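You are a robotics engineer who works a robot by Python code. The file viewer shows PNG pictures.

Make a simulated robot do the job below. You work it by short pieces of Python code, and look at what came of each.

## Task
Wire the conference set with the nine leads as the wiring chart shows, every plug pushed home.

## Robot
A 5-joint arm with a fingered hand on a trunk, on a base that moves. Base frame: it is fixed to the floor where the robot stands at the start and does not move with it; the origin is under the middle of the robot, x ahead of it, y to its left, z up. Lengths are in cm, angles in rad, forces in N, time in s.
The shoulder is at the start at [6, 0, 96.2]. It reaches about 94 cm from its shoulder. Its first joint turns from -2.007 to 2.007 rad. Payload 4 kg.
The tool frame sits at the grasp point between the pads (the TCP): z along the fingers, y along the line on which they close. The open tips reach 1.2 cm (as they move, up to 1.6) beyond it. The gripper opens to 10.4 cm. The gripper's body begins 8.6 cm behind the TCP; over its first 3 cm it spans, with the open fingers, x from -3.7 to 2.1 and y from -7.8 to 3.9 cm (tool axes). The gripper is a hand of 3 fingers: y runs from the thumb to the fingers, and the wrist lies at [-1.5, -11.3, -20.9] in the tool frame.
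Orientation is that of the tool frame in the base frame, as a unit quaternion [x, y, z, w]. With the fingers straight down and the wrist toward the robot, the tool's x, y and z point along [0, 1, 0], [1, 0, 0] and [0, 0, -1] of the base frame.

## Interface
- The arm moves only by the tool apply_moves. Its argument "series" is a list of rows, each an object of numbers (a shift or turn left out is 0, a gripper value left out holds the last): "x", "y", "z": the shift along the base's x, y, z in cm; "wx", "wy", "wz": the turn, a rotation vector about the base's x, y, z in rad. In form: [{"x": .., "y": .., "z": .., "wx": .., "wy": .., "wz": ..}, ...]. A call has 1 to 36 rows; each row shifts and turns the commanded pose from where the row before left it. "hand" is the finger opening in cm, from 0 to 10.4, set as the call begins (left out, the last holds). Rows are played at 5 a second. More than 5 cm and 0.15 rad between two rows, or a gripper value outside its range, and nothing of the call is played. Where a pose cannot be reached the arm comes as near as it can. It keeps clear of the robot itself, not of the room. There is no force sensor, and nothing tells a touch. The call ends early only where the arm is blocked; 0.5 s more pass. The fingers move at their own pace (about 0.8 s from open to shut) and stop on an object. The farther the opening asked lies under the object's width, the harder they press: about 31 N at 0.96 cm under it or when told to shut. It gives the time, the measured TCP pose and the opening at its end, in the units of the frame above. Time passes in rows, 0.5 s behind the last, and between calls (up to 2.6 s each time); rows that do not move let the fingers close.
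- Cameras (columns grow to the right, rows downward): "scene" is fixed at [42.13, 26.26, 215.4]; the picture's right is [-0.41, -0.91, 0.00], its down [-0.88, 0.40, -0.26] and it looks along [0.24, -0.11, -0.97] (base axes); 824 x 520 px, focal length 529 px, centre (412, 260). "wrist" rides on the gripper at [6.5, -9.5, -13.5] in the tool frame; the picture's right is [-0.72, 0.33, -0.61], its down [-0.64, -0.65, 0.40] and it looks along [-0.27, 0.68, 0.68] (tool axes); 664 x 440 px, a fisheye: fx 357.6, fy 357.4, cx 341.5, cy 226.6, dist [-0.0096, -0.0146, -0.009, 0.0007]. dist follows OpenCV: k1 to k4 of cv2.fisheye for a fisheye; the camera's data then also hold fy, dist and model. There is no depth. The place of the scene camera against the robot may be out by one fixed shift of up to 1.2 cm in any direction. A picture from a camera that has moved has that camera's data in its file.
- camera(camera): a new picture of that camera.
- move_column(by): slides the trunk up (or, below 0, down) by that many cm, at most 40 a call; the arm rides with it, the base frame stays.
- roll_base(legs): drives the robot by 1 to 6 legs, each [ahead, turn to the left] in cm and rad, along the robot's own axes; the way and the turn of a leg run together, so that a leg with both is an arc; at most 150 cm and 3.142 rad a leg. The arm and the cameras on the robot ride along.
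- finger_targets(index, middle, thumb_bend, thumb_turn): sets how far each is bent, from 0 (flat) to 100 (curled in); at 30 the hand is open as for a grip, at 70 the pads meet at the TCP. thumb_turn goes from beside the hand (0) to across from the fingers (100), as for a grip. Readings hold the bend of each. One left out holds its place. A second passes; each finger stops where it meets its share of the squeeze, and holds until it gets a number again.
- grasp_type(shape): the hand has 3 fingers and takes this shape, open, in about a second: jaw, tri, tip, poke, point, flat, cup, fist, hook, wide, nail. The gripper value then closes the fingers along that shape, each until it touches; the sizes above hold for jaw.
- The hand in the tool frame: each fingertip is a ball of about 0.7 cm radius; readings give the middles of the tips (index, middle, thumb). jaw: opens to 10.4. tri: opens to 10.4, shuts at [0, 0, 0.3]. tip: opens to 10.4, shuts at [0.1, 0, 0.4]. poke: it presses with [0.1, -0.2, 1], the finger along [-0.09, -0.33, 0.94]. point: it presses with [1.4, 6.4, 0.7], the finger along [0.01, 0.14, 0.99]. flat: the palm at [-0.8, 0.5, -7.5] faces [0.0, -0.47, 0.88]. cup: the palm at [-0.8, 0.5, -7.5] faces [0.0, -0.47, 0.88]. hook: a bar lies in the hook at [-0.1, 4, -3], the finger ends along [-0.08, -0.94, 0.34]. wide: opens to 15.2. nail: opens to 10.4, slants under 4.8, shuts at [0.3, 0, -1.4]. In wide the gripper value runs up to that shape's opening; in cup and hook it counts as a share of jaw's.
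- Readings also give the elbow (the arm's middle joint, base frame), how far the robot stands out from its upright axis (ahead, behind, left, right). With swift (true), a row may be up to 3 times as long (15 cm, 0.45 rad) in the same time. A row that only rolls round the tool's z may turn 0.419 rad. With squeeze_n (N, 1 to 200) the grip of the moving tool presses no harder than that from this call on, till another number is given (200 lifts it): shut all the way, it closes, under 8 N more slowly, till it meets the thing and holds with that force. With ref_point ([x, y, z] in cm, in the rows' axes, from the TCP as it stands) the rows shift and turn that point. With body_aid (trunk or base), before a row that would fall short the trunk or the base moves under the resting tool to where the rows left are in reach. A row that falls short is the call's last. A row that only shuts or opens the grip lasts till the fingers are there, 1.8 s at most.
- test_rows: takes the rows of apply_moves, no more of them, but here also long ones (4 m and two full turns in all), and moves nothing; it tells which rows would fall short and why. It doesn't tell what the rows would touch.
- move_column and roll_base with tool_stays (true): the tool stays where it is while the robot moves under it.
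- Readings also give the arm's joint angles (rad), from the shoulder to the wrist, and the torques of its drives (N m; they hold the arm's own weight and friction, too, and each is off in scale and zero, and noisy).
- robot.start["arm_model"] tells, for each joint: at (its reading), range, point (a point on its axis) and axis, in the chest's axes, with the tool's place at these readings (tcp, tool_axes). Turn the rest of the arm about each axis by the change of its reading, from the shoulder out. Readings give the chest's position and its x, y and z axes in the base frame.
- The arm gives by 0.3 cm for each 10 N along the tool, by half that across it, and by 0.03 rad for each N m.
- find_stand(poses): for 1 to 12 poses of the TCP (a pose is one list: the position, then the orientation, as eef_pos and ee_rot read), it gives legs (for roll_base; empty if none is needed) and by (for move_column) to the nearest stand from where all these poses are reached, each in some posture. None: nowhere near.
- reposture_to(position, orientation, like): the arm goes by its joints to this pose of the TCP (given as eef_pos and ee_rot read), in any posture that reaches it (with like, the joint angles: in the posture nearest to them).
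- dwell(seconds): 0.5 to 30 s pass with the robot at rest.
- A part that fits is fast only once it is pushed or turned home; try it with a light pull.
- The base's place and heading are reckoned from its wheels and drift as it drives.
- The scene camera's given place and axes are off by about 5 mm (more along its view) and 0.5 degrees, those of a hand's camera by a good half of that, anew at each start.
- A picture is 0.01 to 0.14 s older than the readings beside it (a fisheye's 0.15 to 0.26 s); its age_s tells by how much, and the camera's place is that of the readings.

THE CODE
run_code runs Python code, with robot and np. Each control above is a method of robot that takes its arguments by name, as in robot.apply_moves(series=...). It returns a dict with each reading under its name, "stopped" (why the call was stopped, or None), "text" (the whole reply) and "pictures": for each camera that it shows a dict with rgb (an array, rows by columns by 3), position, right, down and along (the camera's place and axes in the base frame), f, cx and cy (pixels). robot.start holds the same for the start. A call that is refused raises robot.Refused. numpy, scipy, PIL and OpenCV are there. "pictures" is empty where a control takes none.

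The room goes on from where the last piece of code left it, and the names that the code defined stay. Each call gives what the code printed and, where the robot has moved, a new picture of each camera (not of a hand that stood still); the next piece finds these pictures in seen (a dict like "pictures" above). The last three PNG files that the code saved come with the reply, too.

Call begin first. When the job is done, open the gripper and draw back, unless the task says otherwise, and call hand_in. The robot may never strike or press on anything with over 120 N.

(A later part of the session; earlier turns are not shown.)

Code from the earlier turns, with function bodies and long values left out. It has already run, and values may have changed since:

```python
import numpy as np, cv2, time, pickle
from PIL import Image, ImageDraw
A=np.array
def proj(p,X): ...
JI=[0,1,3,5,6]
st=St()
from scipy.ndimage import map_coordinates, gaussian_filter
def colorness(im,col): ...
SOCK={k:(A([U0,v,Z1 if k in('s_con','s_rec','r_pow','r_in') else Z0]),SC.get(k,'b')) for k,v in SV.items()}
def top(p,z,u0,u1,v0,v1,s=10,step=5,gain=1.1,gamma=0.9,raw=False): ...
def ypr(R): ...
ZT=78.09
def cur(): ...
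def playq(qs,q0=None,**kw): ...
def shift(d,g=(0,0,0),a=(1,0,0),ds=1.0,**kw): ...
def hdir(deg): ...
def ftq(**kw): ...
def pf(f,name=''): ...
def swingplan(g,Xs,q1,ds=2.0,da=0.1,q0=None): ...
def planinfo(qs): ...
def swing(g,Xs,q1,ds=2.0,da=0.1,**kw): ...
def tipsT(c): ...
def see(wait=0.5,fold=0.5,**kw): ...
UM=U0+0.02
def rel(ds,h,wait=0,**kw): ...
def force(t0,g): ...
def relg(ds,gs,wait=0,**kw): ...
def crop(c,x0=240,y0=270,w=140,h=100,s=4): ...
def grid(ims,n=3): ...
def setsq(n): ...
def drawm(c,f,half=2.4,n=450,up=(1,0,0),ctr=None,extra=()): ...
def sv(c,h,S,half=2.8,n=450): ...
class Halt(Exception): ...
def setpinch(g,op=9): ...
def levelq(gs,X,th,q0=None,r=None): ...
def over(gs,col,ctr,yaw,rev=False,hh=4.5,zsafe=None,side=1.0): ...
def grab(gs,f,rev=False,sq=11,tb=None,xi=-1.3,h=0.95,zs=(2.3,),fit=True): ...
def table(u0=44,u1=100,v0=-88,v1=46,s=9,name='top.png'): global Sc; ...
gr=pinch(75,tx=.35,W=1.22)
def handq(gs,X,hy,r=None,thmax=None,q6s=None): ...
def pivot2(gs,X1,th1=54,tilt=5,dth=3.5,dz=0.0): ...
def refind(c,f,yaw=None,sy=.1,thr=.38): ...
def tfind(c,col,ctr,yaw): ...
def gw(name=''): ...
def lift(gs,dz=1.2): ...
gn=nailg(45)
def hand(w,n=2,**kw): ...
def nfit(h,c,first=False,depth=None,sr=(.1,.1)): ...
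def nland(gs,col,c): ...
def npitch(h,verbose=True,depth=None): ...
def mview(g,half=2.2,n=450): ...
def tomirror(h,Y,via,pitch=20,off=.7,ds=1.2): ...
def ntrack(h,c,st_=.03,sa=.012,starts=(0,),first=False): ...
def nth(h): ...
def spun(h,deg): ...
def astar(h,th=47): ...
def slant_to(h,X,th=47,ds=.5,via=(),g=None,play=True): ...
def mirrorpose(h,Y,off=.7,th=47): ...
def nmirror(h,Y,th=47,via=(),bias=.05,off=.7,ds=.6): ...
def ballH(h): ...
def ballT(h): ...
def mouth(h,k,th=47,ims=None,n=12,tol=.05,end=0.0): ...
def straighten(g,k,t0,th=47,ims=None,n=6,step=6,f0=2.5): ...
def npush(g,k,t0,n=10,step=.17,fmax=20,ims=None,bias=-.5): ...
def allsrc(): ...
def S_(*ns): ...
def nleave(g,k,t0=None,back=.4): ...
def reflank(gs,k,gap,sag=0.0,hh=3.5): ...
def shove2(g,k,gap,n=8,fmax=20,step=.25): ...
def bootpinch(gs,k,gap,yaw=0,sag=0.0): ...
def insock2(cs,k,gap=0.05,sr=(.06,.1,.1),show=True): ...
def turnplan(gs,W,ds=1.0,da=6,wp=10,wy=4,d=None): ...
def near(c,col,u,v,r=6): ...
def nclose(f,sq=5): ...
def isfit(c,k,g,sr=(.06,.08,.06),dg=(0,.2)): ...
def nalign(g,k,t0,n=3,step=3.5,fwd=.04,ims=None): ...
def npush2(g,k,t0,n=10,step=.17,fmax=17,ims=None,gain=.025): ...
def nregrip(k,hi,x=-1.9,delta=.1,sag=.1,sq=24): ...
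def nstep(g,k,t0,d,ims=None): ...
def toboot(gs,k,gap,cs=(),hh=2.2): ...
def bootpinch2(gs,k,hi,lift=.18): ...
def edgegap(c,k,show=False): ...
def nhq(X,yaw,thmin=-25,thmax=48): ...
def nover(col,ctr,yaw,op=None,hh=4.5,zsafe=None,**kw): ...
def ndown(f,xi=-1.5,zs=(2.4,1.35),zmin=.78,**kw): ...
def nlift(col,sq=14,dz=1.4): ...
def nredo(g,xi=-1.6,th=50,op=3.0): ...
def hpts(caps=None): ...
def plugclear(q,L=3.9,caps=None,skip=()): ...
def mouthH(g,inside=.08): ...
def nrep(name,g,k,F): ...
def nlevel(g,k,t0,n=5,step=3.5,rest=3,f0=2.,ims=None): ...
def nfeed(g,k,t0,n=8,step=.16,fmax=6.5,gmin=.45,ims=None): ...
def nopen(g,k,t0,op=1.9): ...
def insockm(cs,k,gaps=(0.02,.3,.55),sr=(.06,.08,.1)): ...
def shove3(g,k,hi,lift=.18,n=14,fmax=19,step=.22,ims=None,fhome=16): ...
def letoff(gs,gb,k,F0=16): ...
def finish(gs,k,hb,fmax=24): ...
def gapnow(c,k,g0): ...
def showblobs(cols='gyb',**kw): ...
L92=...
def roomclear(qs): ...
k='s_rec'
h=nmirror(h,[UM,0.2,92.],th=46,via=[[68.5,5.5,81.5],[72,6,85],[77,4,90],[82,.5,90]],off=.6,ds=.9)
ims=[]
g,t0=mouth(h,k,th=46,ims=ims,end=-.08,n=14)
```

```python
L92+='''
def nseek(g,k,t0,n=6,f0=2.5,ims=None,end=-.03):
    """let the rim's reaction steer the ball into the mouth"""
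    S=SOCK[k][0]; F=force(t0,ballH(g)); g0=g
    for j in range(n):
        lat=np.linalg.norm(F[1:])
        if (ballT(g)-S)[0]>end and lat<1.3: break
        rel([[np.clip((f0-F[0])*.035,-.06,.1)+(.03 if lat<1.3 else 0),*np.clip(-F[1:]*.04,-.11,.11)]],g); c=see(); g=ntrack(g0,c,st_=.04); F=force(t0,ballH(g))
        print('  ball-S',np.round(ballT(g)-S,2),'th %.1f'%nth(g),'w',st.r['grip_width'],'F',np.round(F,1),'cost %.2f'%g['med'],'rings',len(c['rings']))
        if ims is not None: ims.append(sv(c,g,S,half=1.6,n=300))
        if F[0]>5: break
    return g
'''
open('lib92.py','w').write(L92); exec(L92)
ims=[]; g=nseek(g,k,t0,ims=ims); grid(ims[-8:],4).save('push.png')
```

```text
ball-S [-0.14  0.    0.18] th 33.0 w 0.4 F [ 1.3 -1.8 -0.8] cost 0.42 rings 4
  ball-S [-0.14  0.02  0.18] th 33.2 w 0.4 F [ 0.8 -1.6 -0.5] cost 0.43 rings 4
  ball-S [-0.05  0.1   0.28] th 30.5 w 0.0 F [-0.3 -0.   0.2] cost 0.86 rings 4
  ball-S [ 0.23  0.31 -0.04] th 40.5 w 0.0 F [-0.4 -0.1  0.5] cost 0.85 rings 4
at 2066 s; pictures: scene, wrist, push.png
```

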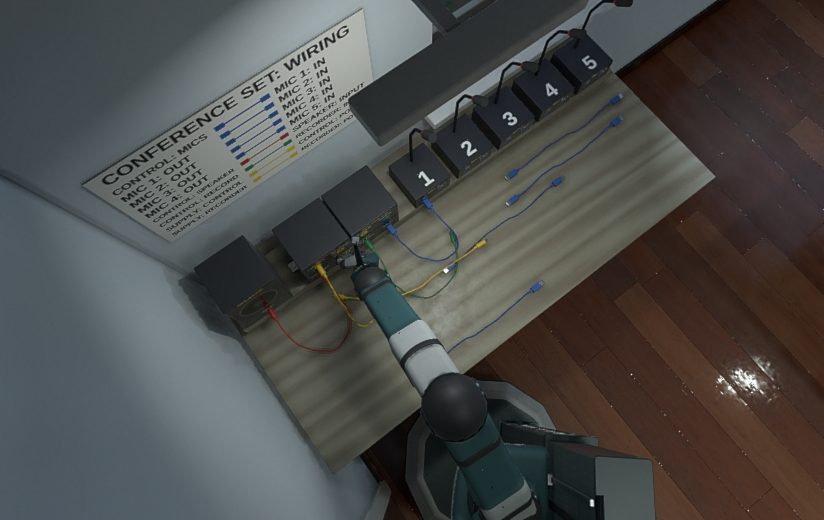

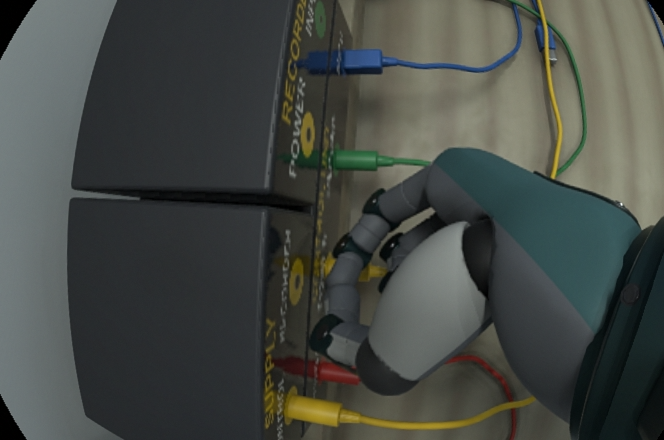

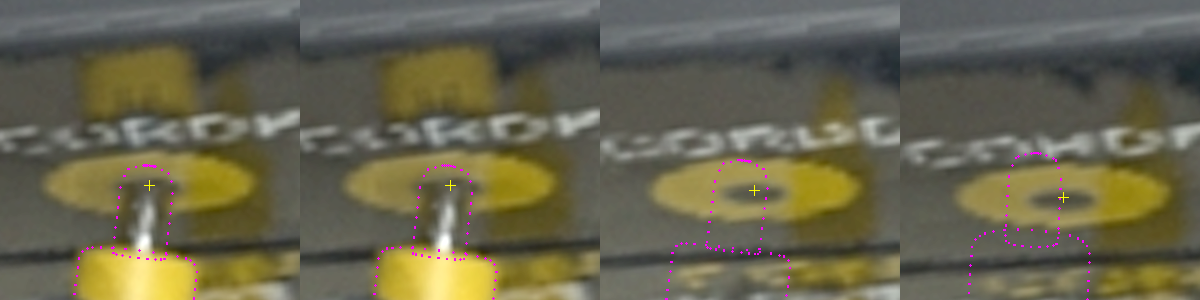

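```python
MISHAP=['Y2 L popped out at s_rec, fell 13 cm']
relg([[-1.5,0,1],[-2.5,-1,2],[-3,-3,1.5],[-2,-4,0],[-1,-4,0]],gn); hand(2.4,2,squeeze_n=200); c=see(); table(56,92,-30,30,s=18); showblobs('yg')
```

```text
y [([81.4, 16.7], 37, 1.7), ([70.3, -21.5], 87, 2.3)]
g [([76.2, -16.6], 156, 1.3), ([70.3, -21.6], 88, 1.7)]
at 2069 s; pictures: scene, wrist, top.png
```

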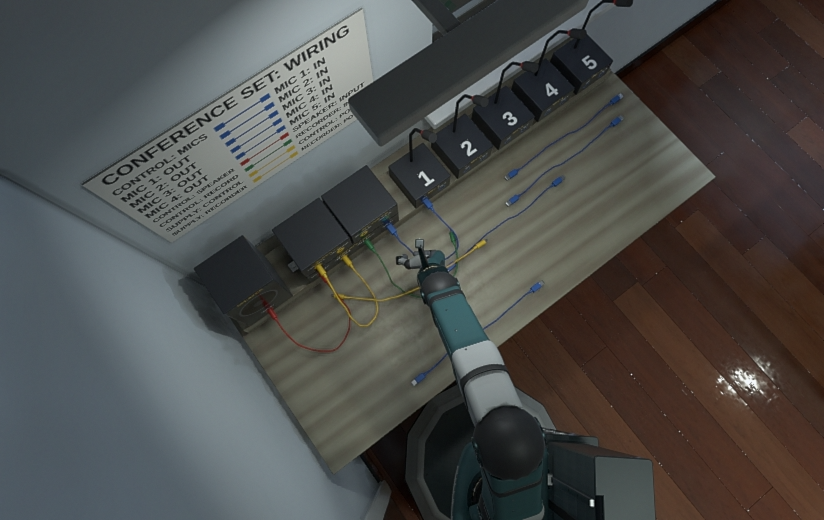

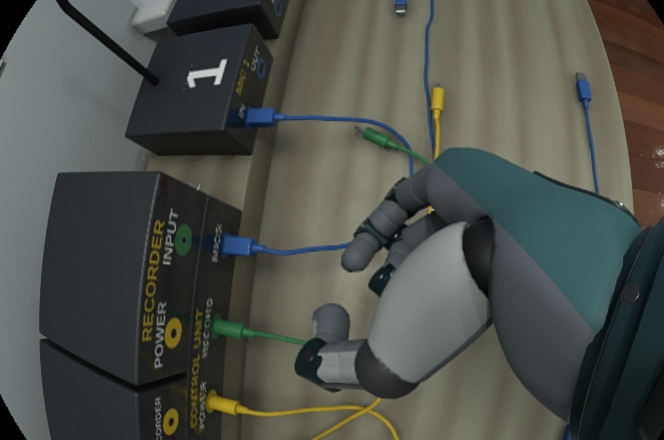

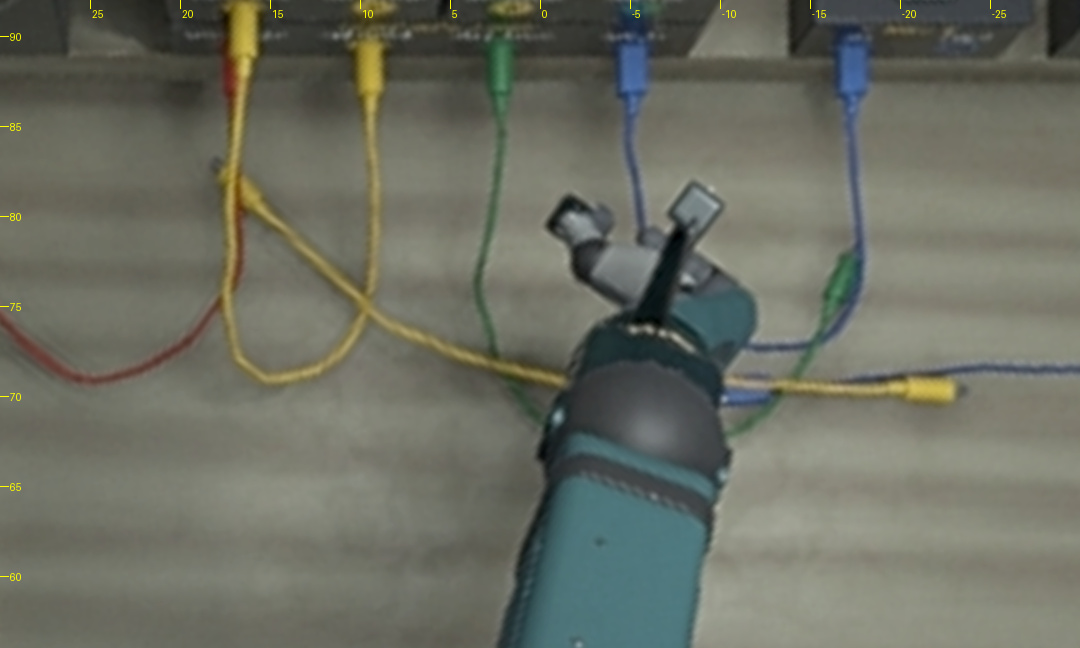

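```python
L93='''
def cordat(cs,col,X0,d,rng=2.0,zs=(.1,3.5)):
    """centre of a cord in the plane through X0 across the level direction d"""
    d=A([d[0],d[1],0.]); n=A([d[1],-d[0],0.]); a=np.arange(-rng,rng,.04); z=np.arange(*zs,.04); Sm=None
    X=A([X0[0],X0[1],ZT])+a[:,None,None]*n+z[None,:,None]*A([0,0,1.])
    for c in cs:
        C=0
        for s in (-.3,0,.3):
            uv=proj(c,X+d*s).astype(np.float32); V=cv2.remap(c['rgb'].astype(np.float32),uv[...,0],uv[...,1],cv2.INTER_LINEAR); C=C+np.maximum(colorness(V,col),0)
        C=gaussian_filter(C,2.5); C/=C.max(); Sm=C if Sm is None else Sm*C
    W=np.maximum(Sm-.7*Sm.max(),0); return (X*W[...,None]).sum((0,1))/W.sum(),Sm.max()
'''
open('lib93.py','w').write(L93); exec(L93)
setpinch(gr,10); cs=[]
for X in ([73,3.5,ZT+9],[78,3.5,ZT+9]):
    q1,e,th,y2=handq(gr,A(X),67); qs=swingplan(gr['g'],[A(X)],q1,ds=3,da=.12); print(th,planinfo(qs),roomclear(qs)); playq(qs); cs.append(see())
for v,u in ((4.5,72.7),(6,73.2),(7.5,73.9)): print(cordat(cs,'y',(u,v),hdir(67),rng=1.5))
grid([top(c,ZT+.8,66,86,-2,20,s=25) for c in cs],2).save('top.png')
```

```text
3.313886769669615 rows 14 zmin 85.3 umax 80.3 vmax 12.2 7.1
3.852727547366295 rows 2 zmin 85.3 umax 85.2 vmax 12.2 2.2
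(array([72.136,  4.74 , 80.236]), np.float64(0.9661787763848325))
(array([72.785,  6.176, 80.23 ]), np.float64(0.9741144330999035))
(array([73.353,  7.732, 80.242]), np.float64(0.931296011405408))
at 2076 s; pictures: scene, wrist, top.png
```

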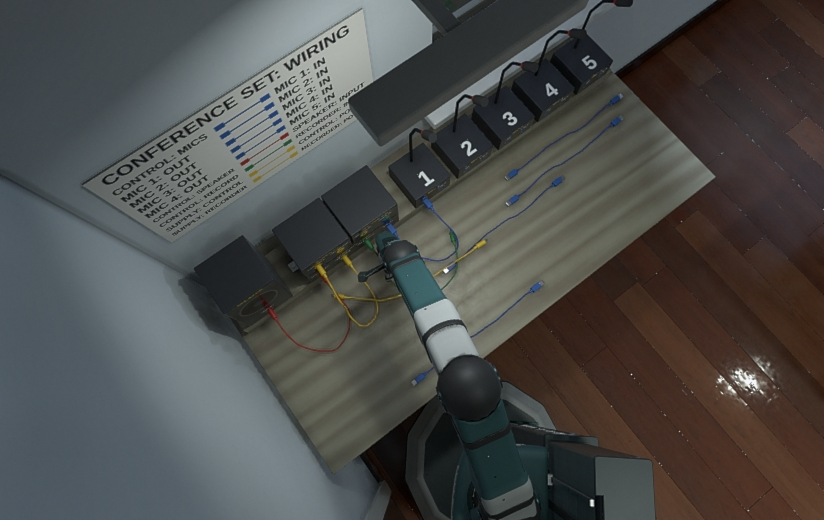

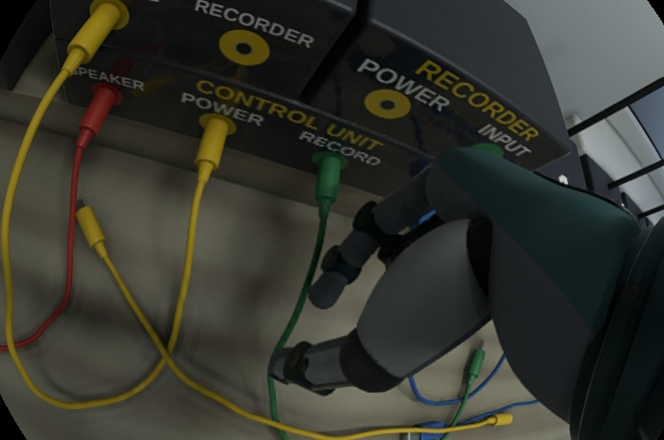

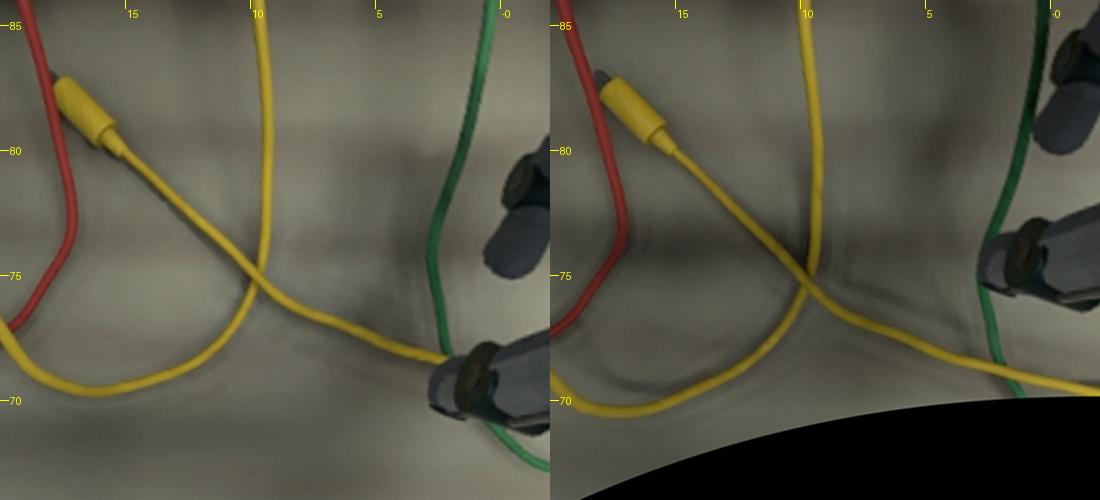

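```python
Xc=A([72.78,6.15,80.2]); hy=67
for z in (4,0):
    X=Xc+A([0,0,z])-hdir(hy-90)*0.1; q1,e,th,y2=handq(gr,X,hy); swing(gr['g'],[X],q1,ds=1.2,da=.12); c=see()
I=tipsT(c)[0]; d=Xc+hdir(hy-90)*.88+A([0,0,-.15])-I; print(d); shift(d,g=gr['g'],a=gr['y'],ds=.3)
ftq(thumb_bend=gr['tb']+3); setsq(12); ftq(thumb_bend=74); c=see(); gw('cord'); print(np.round(tipsT(c)[[0,2]]-Xc,2))
shift([0,0,2],g=gr['g'],a=gr['y'],ds=.5); c=see(); gw('up'); crop(c,220,220,220,170,3).save('fit.png')
```

```text
[-0.226 -0.019 -0.239]
cord width 0.0 bend [74.0, 100.0, 70.0, 100.0] [ 0.58 -0.07 -0.21] [ 0.24 -1.2   0.44] span 1.35
[[ 1.01 -0.45 -0.39]
 [-0.25 -0.17 -0.76]]
up width 0.0 bend [74.0, 100.0, 70.0, 100.0] [ 0.58 -0.07 -0.21] [ 0.24 -1.2   0.44] span 1.35
at 2086 s; pictures: scene, wrist, fit.png
```

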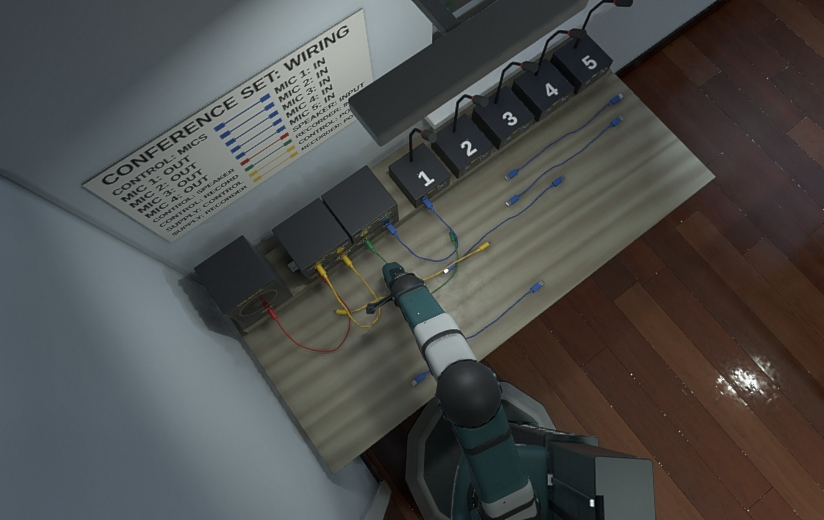

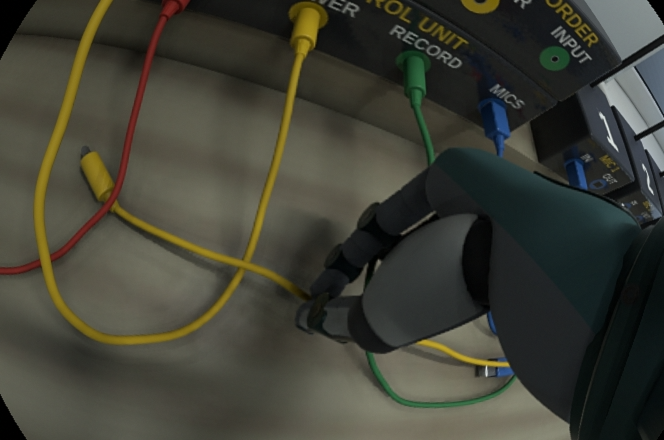

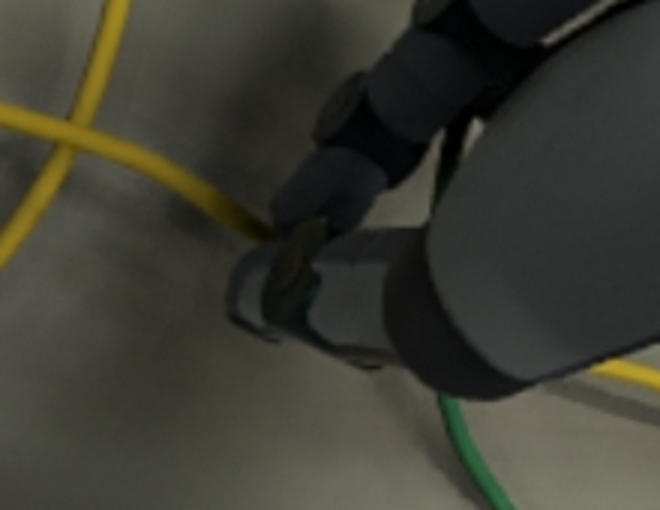

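```python
c1=c; shift([2.5,0,1],g=gr['g'],a=gr['y'],ds=.8); c2=see()
for v,u in ((8,73.7),(11,74.5),(13,75)): print(cordat([c1,c2],'y',(u,v),hdir(75),rng=1.8,zs=(.1,5.5)))
grid([top(c,ZT+.8,64,86,-2,22,s=22) for c in (c1,c2)],2).save('top.png')
```

```text
(array([74.516,  7.781, 79.877]), np.float64(0.8861511085906644))
(array([75.117, 10.835, 80.721]), np.float64(0.15413530007988493))
(array([75.824, 12.779, 80.537]), np.float64(0.1566367103140719))
at 2088 s; pictures: scene, wrist, top.png
```

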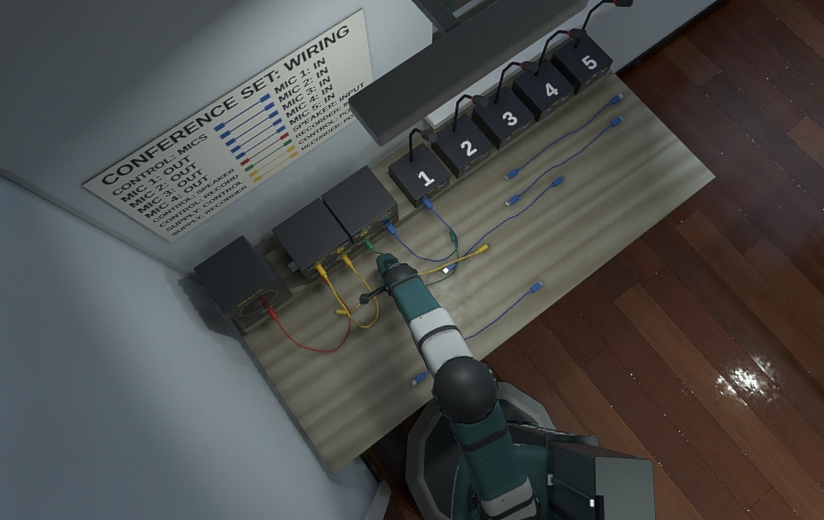

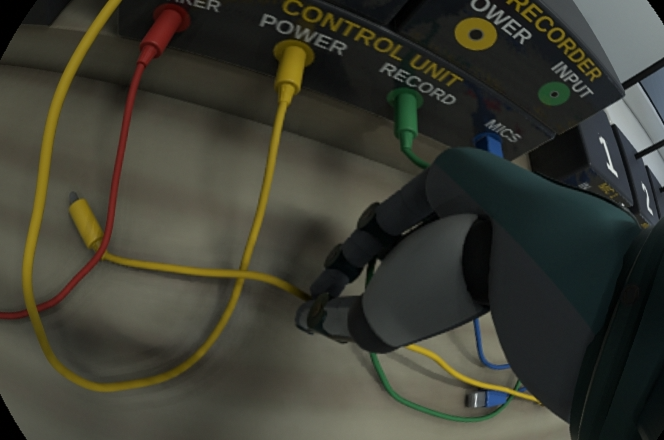

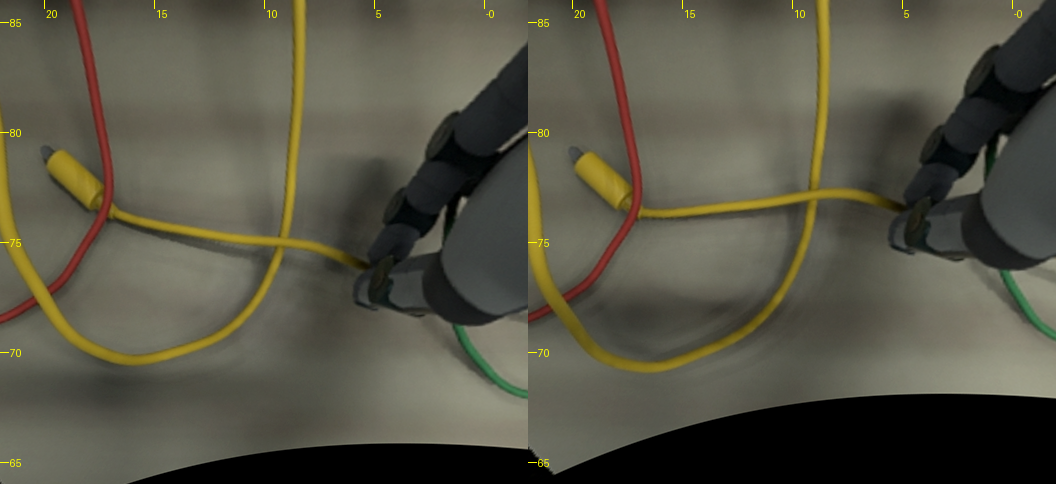

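```python
shift([-3,-.5,0],g=gr['g'],a=gr['y'],ds=.7); shift([-1,-3.5,1],g=gr['g'],a=gr['y'],ds=.7); c=see(); im1=Image.fromarray(c['rgb'])
shift([-2,-3,2],g=gr['g'],a=gr['y'],ds=.7); c=see(); im1.save('fit.png')
```

```text
at 2094 s; pictures: scene, wrist, fit.png
```

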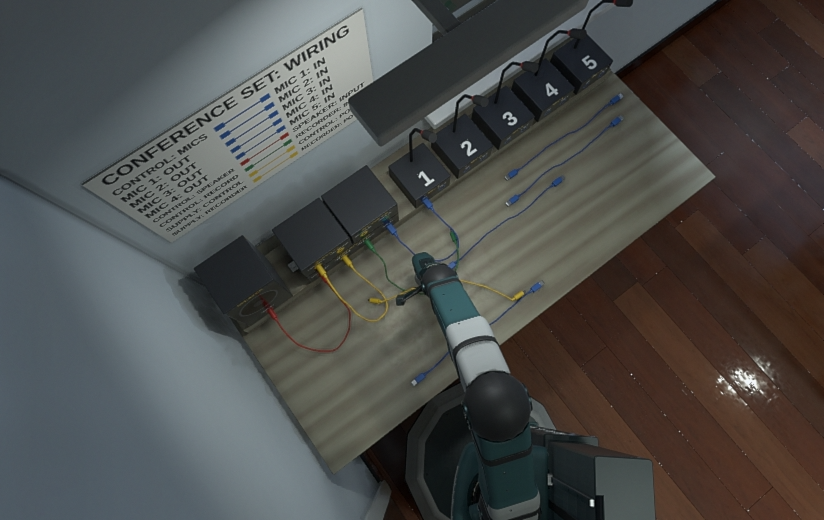

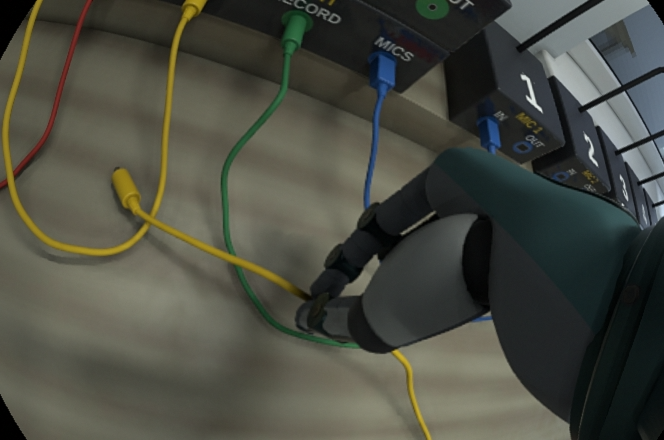

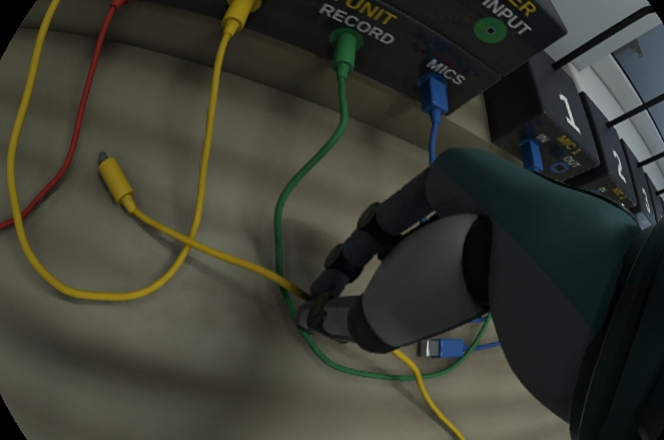

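```python
shift([0,0,4],g=gr['g'],a=gr['y'],ds=.6); shift([-3,-1,2],g=gr['g'],a=gr['y'],ds=.7); c=see(); im1=Image.fromarray(c['rgb']); print(c['P'])
P,R=cur(); X=A([60,-4,ZT+11]); q1,e,th,y2=handq(gr,X,67); swing(gr['g'],[X],q1,ds=1,da=.1); c=see(); im1.save('fit.png')
```

```text
[67.094 -2.787 91.559]
at 2101 s; pictures: scene, wrist, fit.png
```

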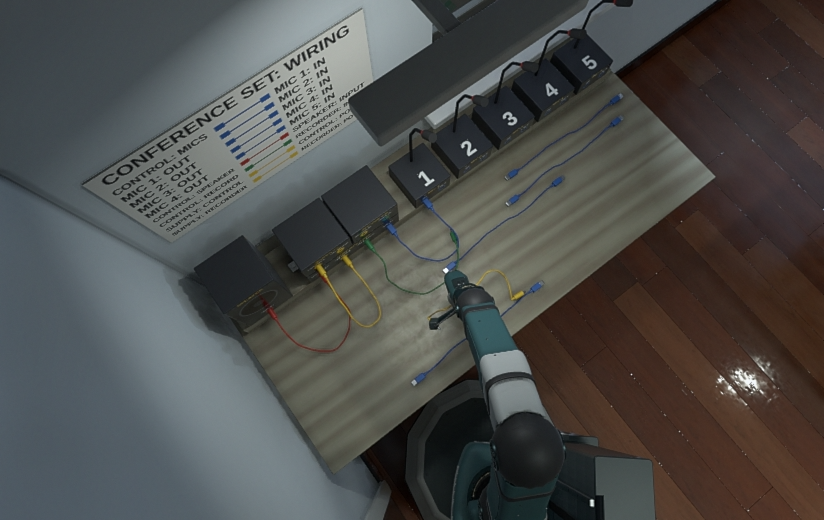

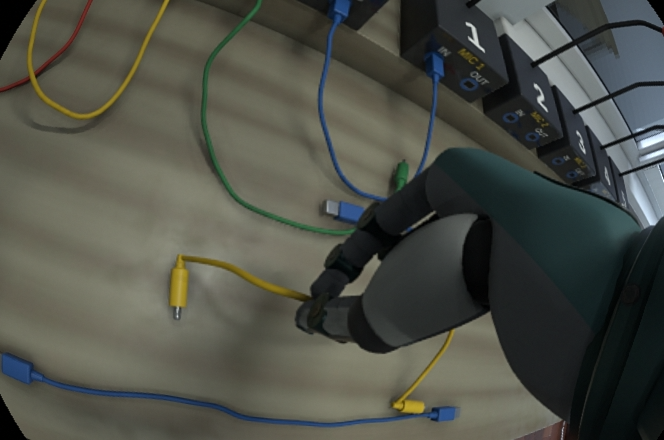

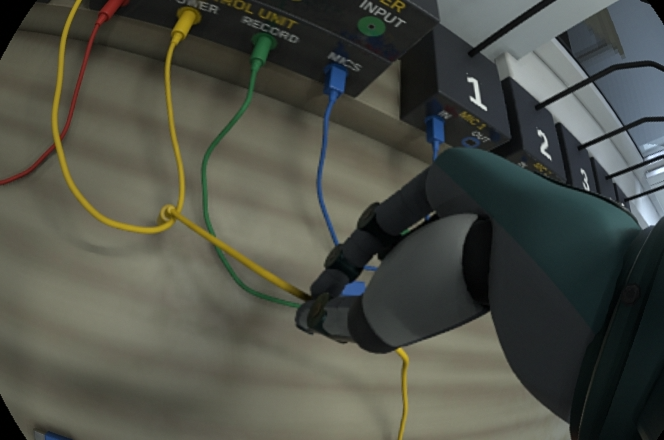

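```python
for X in ([64,-7,ZT+8],[62,-12,ZT+4],[59.5,-15,ZT+1.5]):
    X=A(X); q1,e,th,y2=handq(gr,X,67); swing(gr['g'],[X],q1,ds=1,da=.1)
c=see(); setsq(200); ftq(thumb_bend=gr['tb']-8); shift([0,0,7],g=gr['g'],a=gr['y'],ds=1.5); c=see(); table(46,92,-40,25,s=16); showblobs('y')
```

```text
y [([62.4, -6.8], 7, 2.1)]
at 2110 s; pictures: scene, wrist, top.png
```

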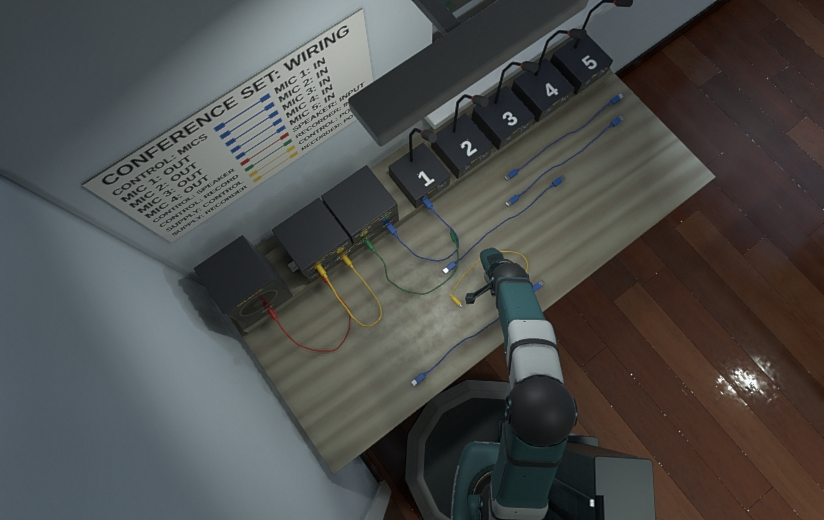

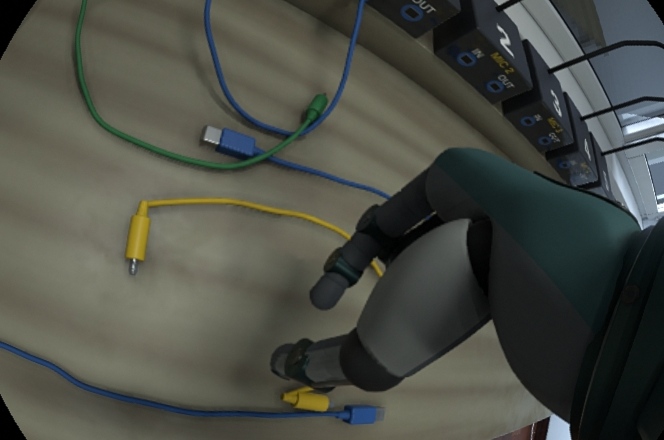

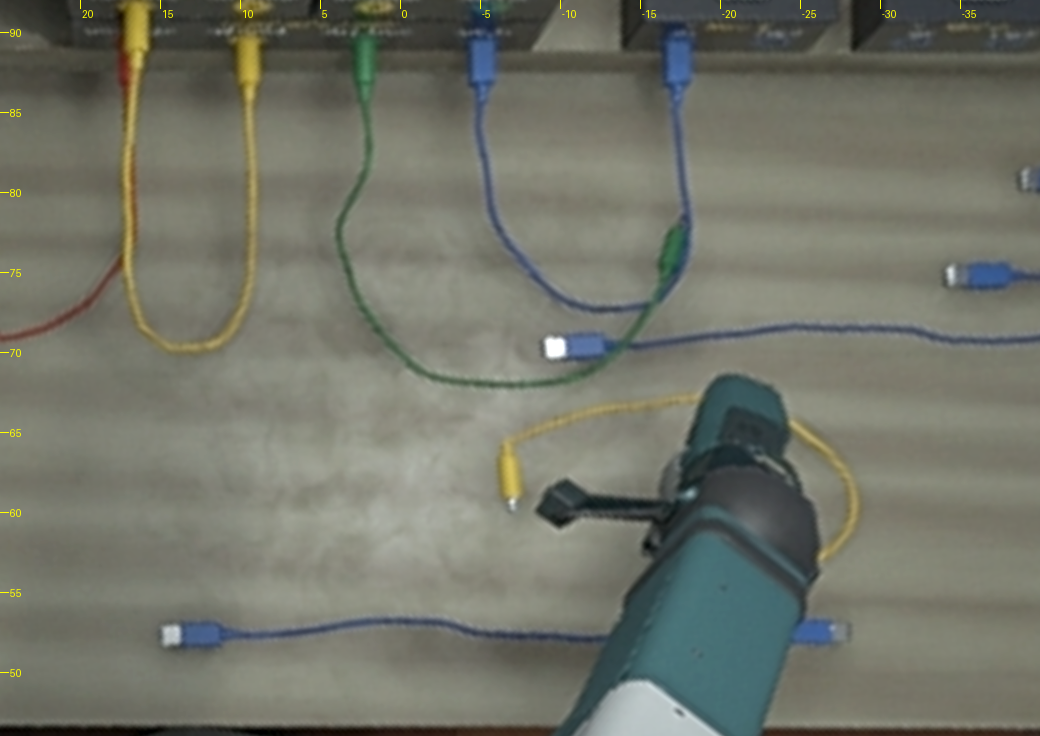

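```python
setpinch(gr,10); f=over(gr,'y',(62.4,-6.8),187,rev=True); im1=drawm(f['c'],f)
if f['med']>.5: im1.save('halt.png'); raise Halt('fit')
h=grab(gr,f,rev=True,sq=10,xi=-1.3,h=.9); c=lift(gr,.4); grid([im1,drawm(h['c'],h)],2).save('fit.png')
qs=turnplan(gr,[(63,-2,1.4,-25),(63.5,3,1.4,-62)],wp=10,wy=8); print(roomclear(qs))
```

```text
over: q [ 1.478  0.496  2.335 -0.305  0.987] lean 27.8 mismatch 0.0
 front [60.899 -7.018 78.7  ] ypr [-176.7    0.     0. ] n 302 cost 0.90 sd [0.012 0.03  0.002] [0.  0.2 1. ]
Traceback (most recent call last):
  File "code340", line 3, in <module>
    if f['med']>.5: im1.save('halt.png'); raise Halt('fit')
                                          ^^^^^^^^^^^^^^^^^
Halt: fit
at 2115 s; pictures: scene, wrist, halt.png
```

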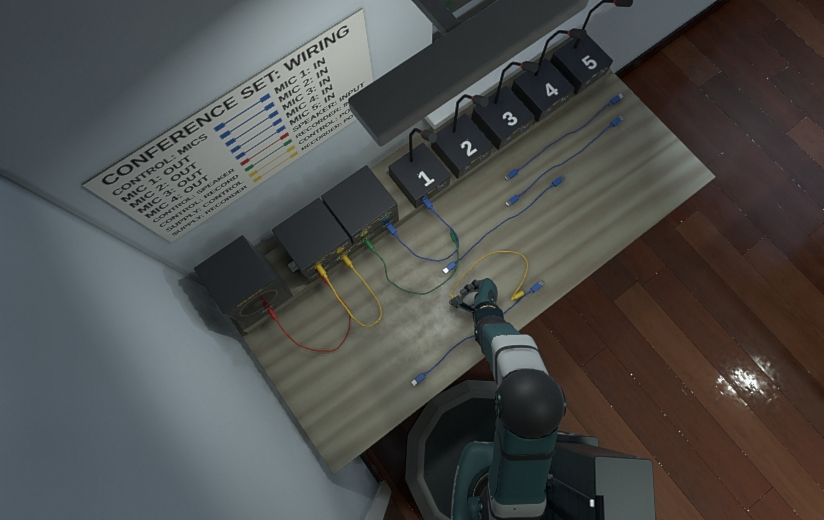

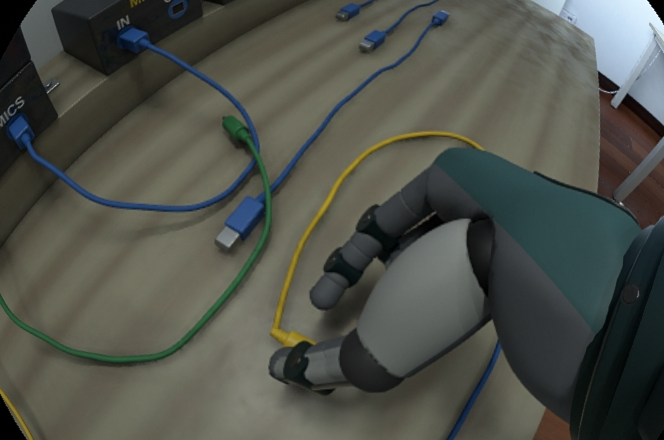

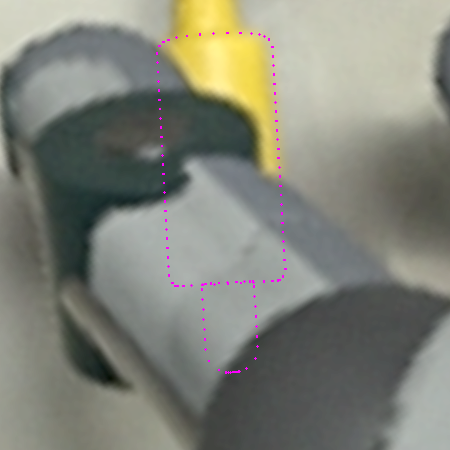

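```python
f0=tfind(c,'y',(62.4,-6.8),187); pf(f0); shift([-.5,1.3,-1.5],g=gr['g'],a=gr['y']); c=see(); f=refind(c,f0,sy=.05); pf(f); im1=drawm(c,f)
if f['med']>.5: im1.save('halt.png'); raise Halt('fit')
h=grab(gr,f,rev=True,sq=10,xi=-1.3,h=.9,zs=(2.,)); c=lift(gr,.4); grid([im1,drawm(h['c'],h)],2).save('fit.png')
qs=turnplan(gr,[(63,-2,1.4,-25),(63.5,3,1.4,-62)],wp=10,wy=8); print(roomclear(qs))
```

```text
front [60.834 -7.059 78.7  ] ypr [-174.2   -0.2    0. ] n 1286 cost 0.37 sd [0.006 0.005 0.002] [0.  0.2 0.2]
 front [60.831 -7.081 78.701] ypr [-173.8   -0.    -0. ] n 970 cost 0.55 sd [0.008 0.011 0.002] [0.  0.2 0.4]
Traceback (most recent call last):
  File "code341", line 3, in <module>
    if f['med']>.5: im1.save('halt.png'); raise Halt('fit')
                                          ^^^^^^^^^^^^^^^^^
Halt: fit
at 2117 s; pictures: scene, wrist, halt.png
```

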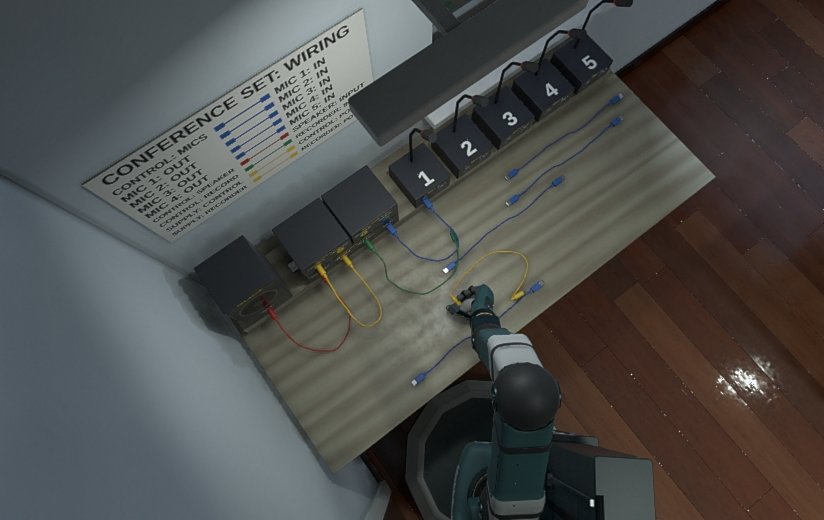

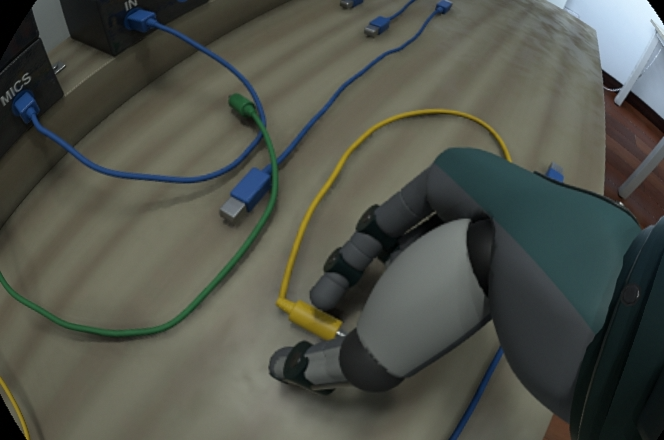

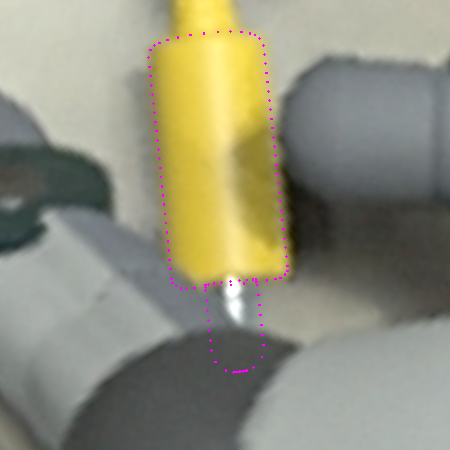

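```python
h=grab(gr,f,rev=True,sq=10,xi=-1.3,h=.9,zs=(2.,)); c=lift(gr,.4); drawm(h['c'],h).save('fit.png')
qs=turnplan(gr,[(63,-2,1.4,-25),(63.5,3,1.4,-62)],wp=10,wy=8); print(roomclear(qs))
```

```text
down: yaw -173.7 mismatch 0.0 lean 28.0 I,T [[-1.5, 1.46, 0.33], [-1.3, -2.24, 0.57]] F [-0.7  0.2  0.9] cost 0.30
  held: tip [-1.608 -1.588 -0.66 ] axis [-0.891 -0.116 -0.439] theta -26.8 side -21.2 ypr [-175.6   -2.1   -0. ] cost 0.48 I,M,T [[-1.24, 1.05, 0.45], [2.52, 2.24, 4.4], [-1.14, -1.33, 0.13]]
lifted width 0.75 bend [74.0, 100.0, 69.0, 99.0] [ 0.37 -0.25 -0.3 ] [ 0.31 -2.18  0.53] span 2.10
[([63.0, -2.0, 1.4, -25.0], 'pitch 1 tilt -24 z 2.03'), ([63.5, 3.0, 1.4, -62.0], 'pitch -22 tilt -28 z 1.90')] rows 13 zmin 76.2 umax 67.0 vmax 8.5
24.4
at 2125 s; pictures: scene, wrist, fit.png
```

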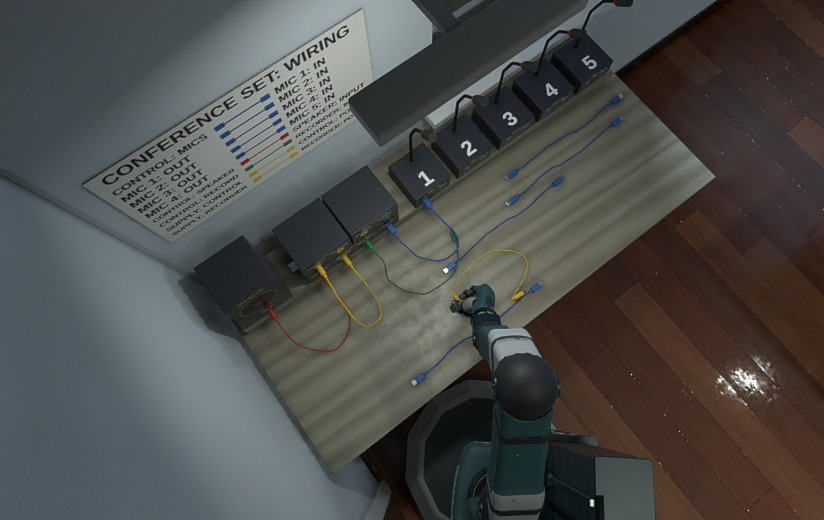

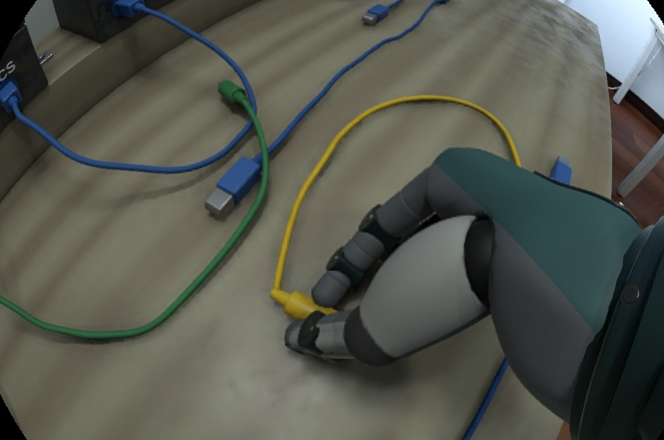

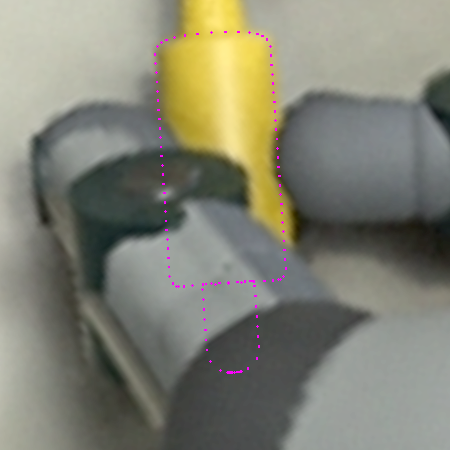

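```python
qs=turnplan(gr,[(62.5,-2,1.4,-25),(62.5,2,1.4,-62),(62.5,5,1.4,-88)],wp=6,wy=10); playq(qs); c=see(); gw('end'); im1=Image.fromarray(c['rgb'])
setsq(200); ftq(thumb_bend=gr['tb']-10); shift([0,0,6],g=gr['g'],a=gr['y'],ds=1); c=see(); im1.save('fit.png')
P,R=cur(); X=A([66,14,ZT+12]); q1,e=levelq(gn,X,25); swing(gn['g'],[X],q1,ds=3,da=.14); c=see(); table(46,92,-40,25,s=16); showblobs('y')
```

```text
[([62.5, -2.0, 1.4, -25.0], 'pitch 5 tilt -24 z 2.15'), ([62.5, 2.0, 1.4, -62.0], 'pitch -37 tilt -12 z 1.40'), ([62.5, 5.0, 1.4, -88.0], 'pitch -32 tilt -4 z 1.40')] rows 24 zmin 76.2 umax 69.7 vmax 9.6
end width 0.69 bend [75.0, 100.0, 68.0, 99.0] [ 0.42 -0.34 -0.26] [ 0.31 -2.18  0.53] span 2.01
y [([64.0, 5.2], 118, 2.0), ([53.7, -20.5], 84, 2.4)]
at 2143 s; pictures: scene, wrist, fit.png, top.png
```

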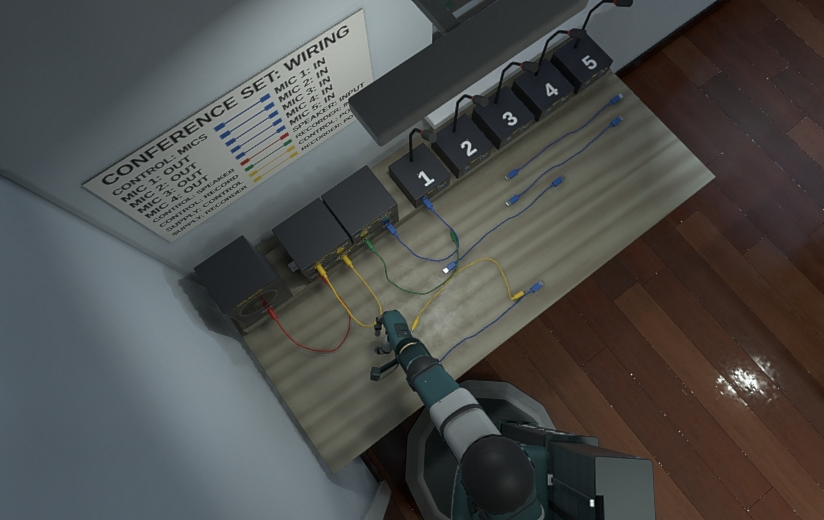

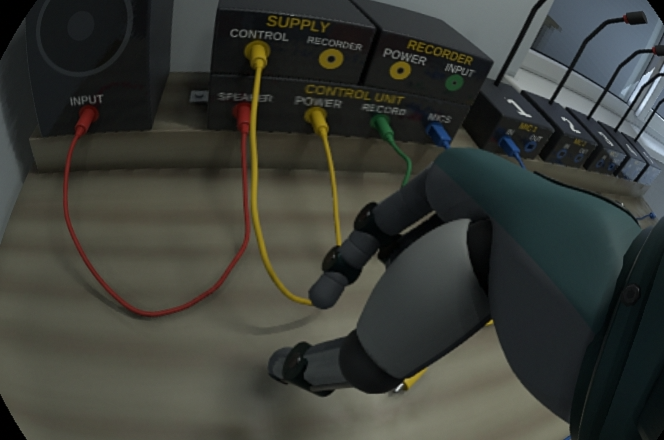

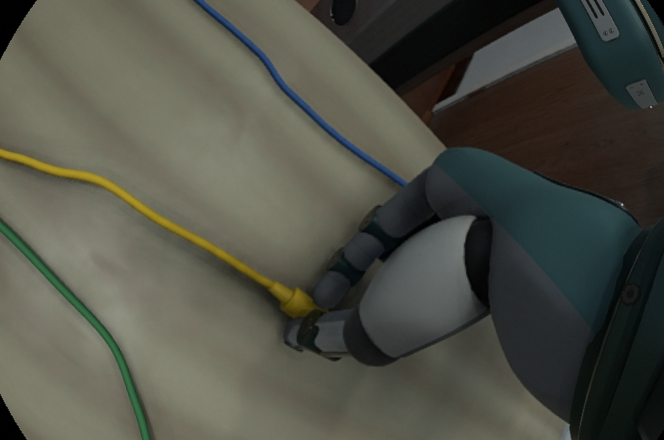

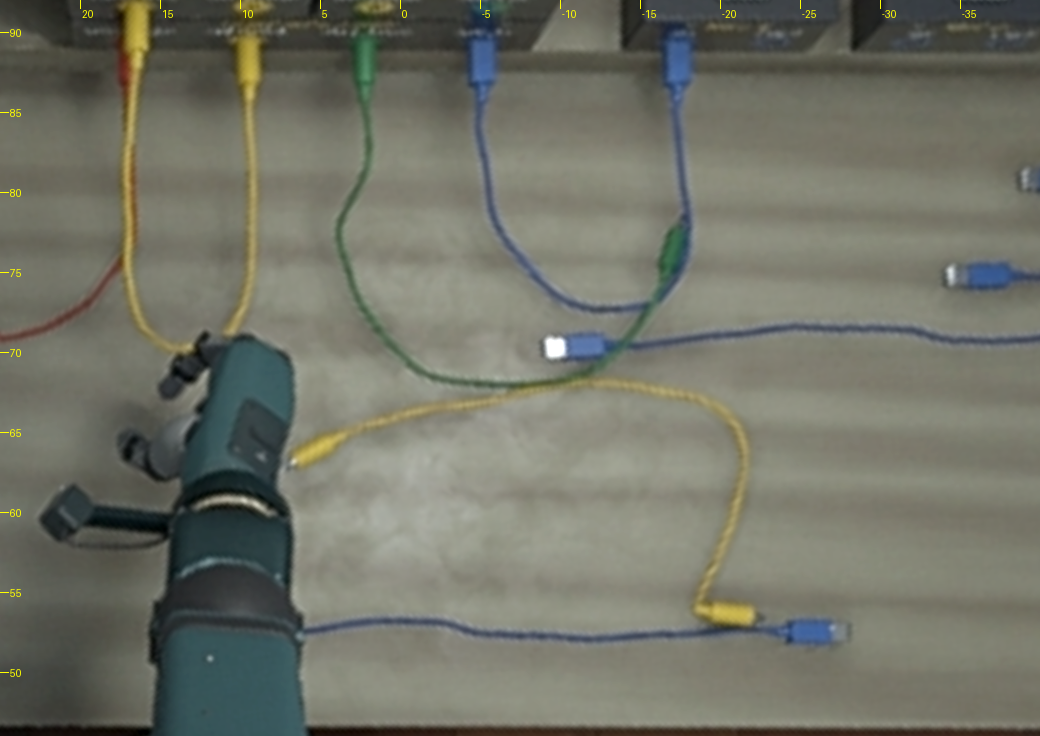

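```python
f=nover('y',(64.0,5.2),118); f=ndown(f,xi=-1.6); g=nclose(f)
qs=pivot2(gn,(65.5,5.5),th1=30,tilt=0,dth=2.5,dz=-.06); print(planinfo(qs),qs[-1][JI]); playq(qs); c=see(); gw('end'); g=nland(gn,'y',c); print('theta',nth(g))
hand(3.0,4); shift([0,0,.7],g=gn['g'],a=gn['y'],ds=.35); c=see(); f=tfind(c,'y',g['p']-g['R'][:,0]*1.3,ypr(g['R'])[0]+8); pf(f); drawm(c,f).save('fit.png')
```

```text
nover: q [ 1.081  0.464  2.455 -0.538 -0.659] lean -25.0 mismatch -10.9
 front [63.207  6.63  78.7  ] ypr [118.2  -0.2  -0. ] n 1735 cost 0.28 sd [0.004 0.004 0.002] [0.  0.2 0.2]
down: yaw 116.8 mismatch -9.6 lean -25.0 I,T [[-2.03, -1.87, 0.63], [-1.2, 1.96, 0.68]] cost 0.42
  heights [0.93 0.98] F [-0.6 -0.2  0.9]
  heights [0.81 0.86] F [-0.2 -0.1  0.2]
  heights [0.79 0.9 ] F [-0.   0.7 -2.3]
closed width 0.87 bend [75.0, 100.0, 50.0, 100.0] [ 0.38  0.83 -1.44] [ 0.3  -1.71 -1.51] span 2.54
  plug yaw 107.8 hand 107.6 I,T [[-1.47, -1.18, 0.17], [-1.51, 1.36, 0.27]] cost 0.47 F [ 0.5  0.1 -2.6]
rows 22 zmin 76.3 umax 69.3 vmax 16.3 [ 1.139  0.655  2.449 -0.77   0.765]
end width 0.66 bend [75.0, 97.0, 50.0, 100.0] [ 0.38  0.69 -1.29] [ 0.28 -1.47 -1.56] span 2.18
  held: tip [ 2.657 -0.634 -0.481] axis [ 0.937 -0.048  0.346] theta 18.3 side 38.0 ypr [43.6  9.7 -0.3] cost 0.49 I,M,T [[-1.53, -1.21, -0.03], [-4.03, -0.01, 3.32], [-1.61, 0.96, 0.19]]
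theta 20.250269836136948
 front [65.149  8.034 78.7  ] ypr [105.9   0.    0. ] n 1641 cost 0.35 sd [0.003 0.003 0.002] [0.  0.2 0.2]
at 2169 s; pictures: scene, wrist, fit.png
```

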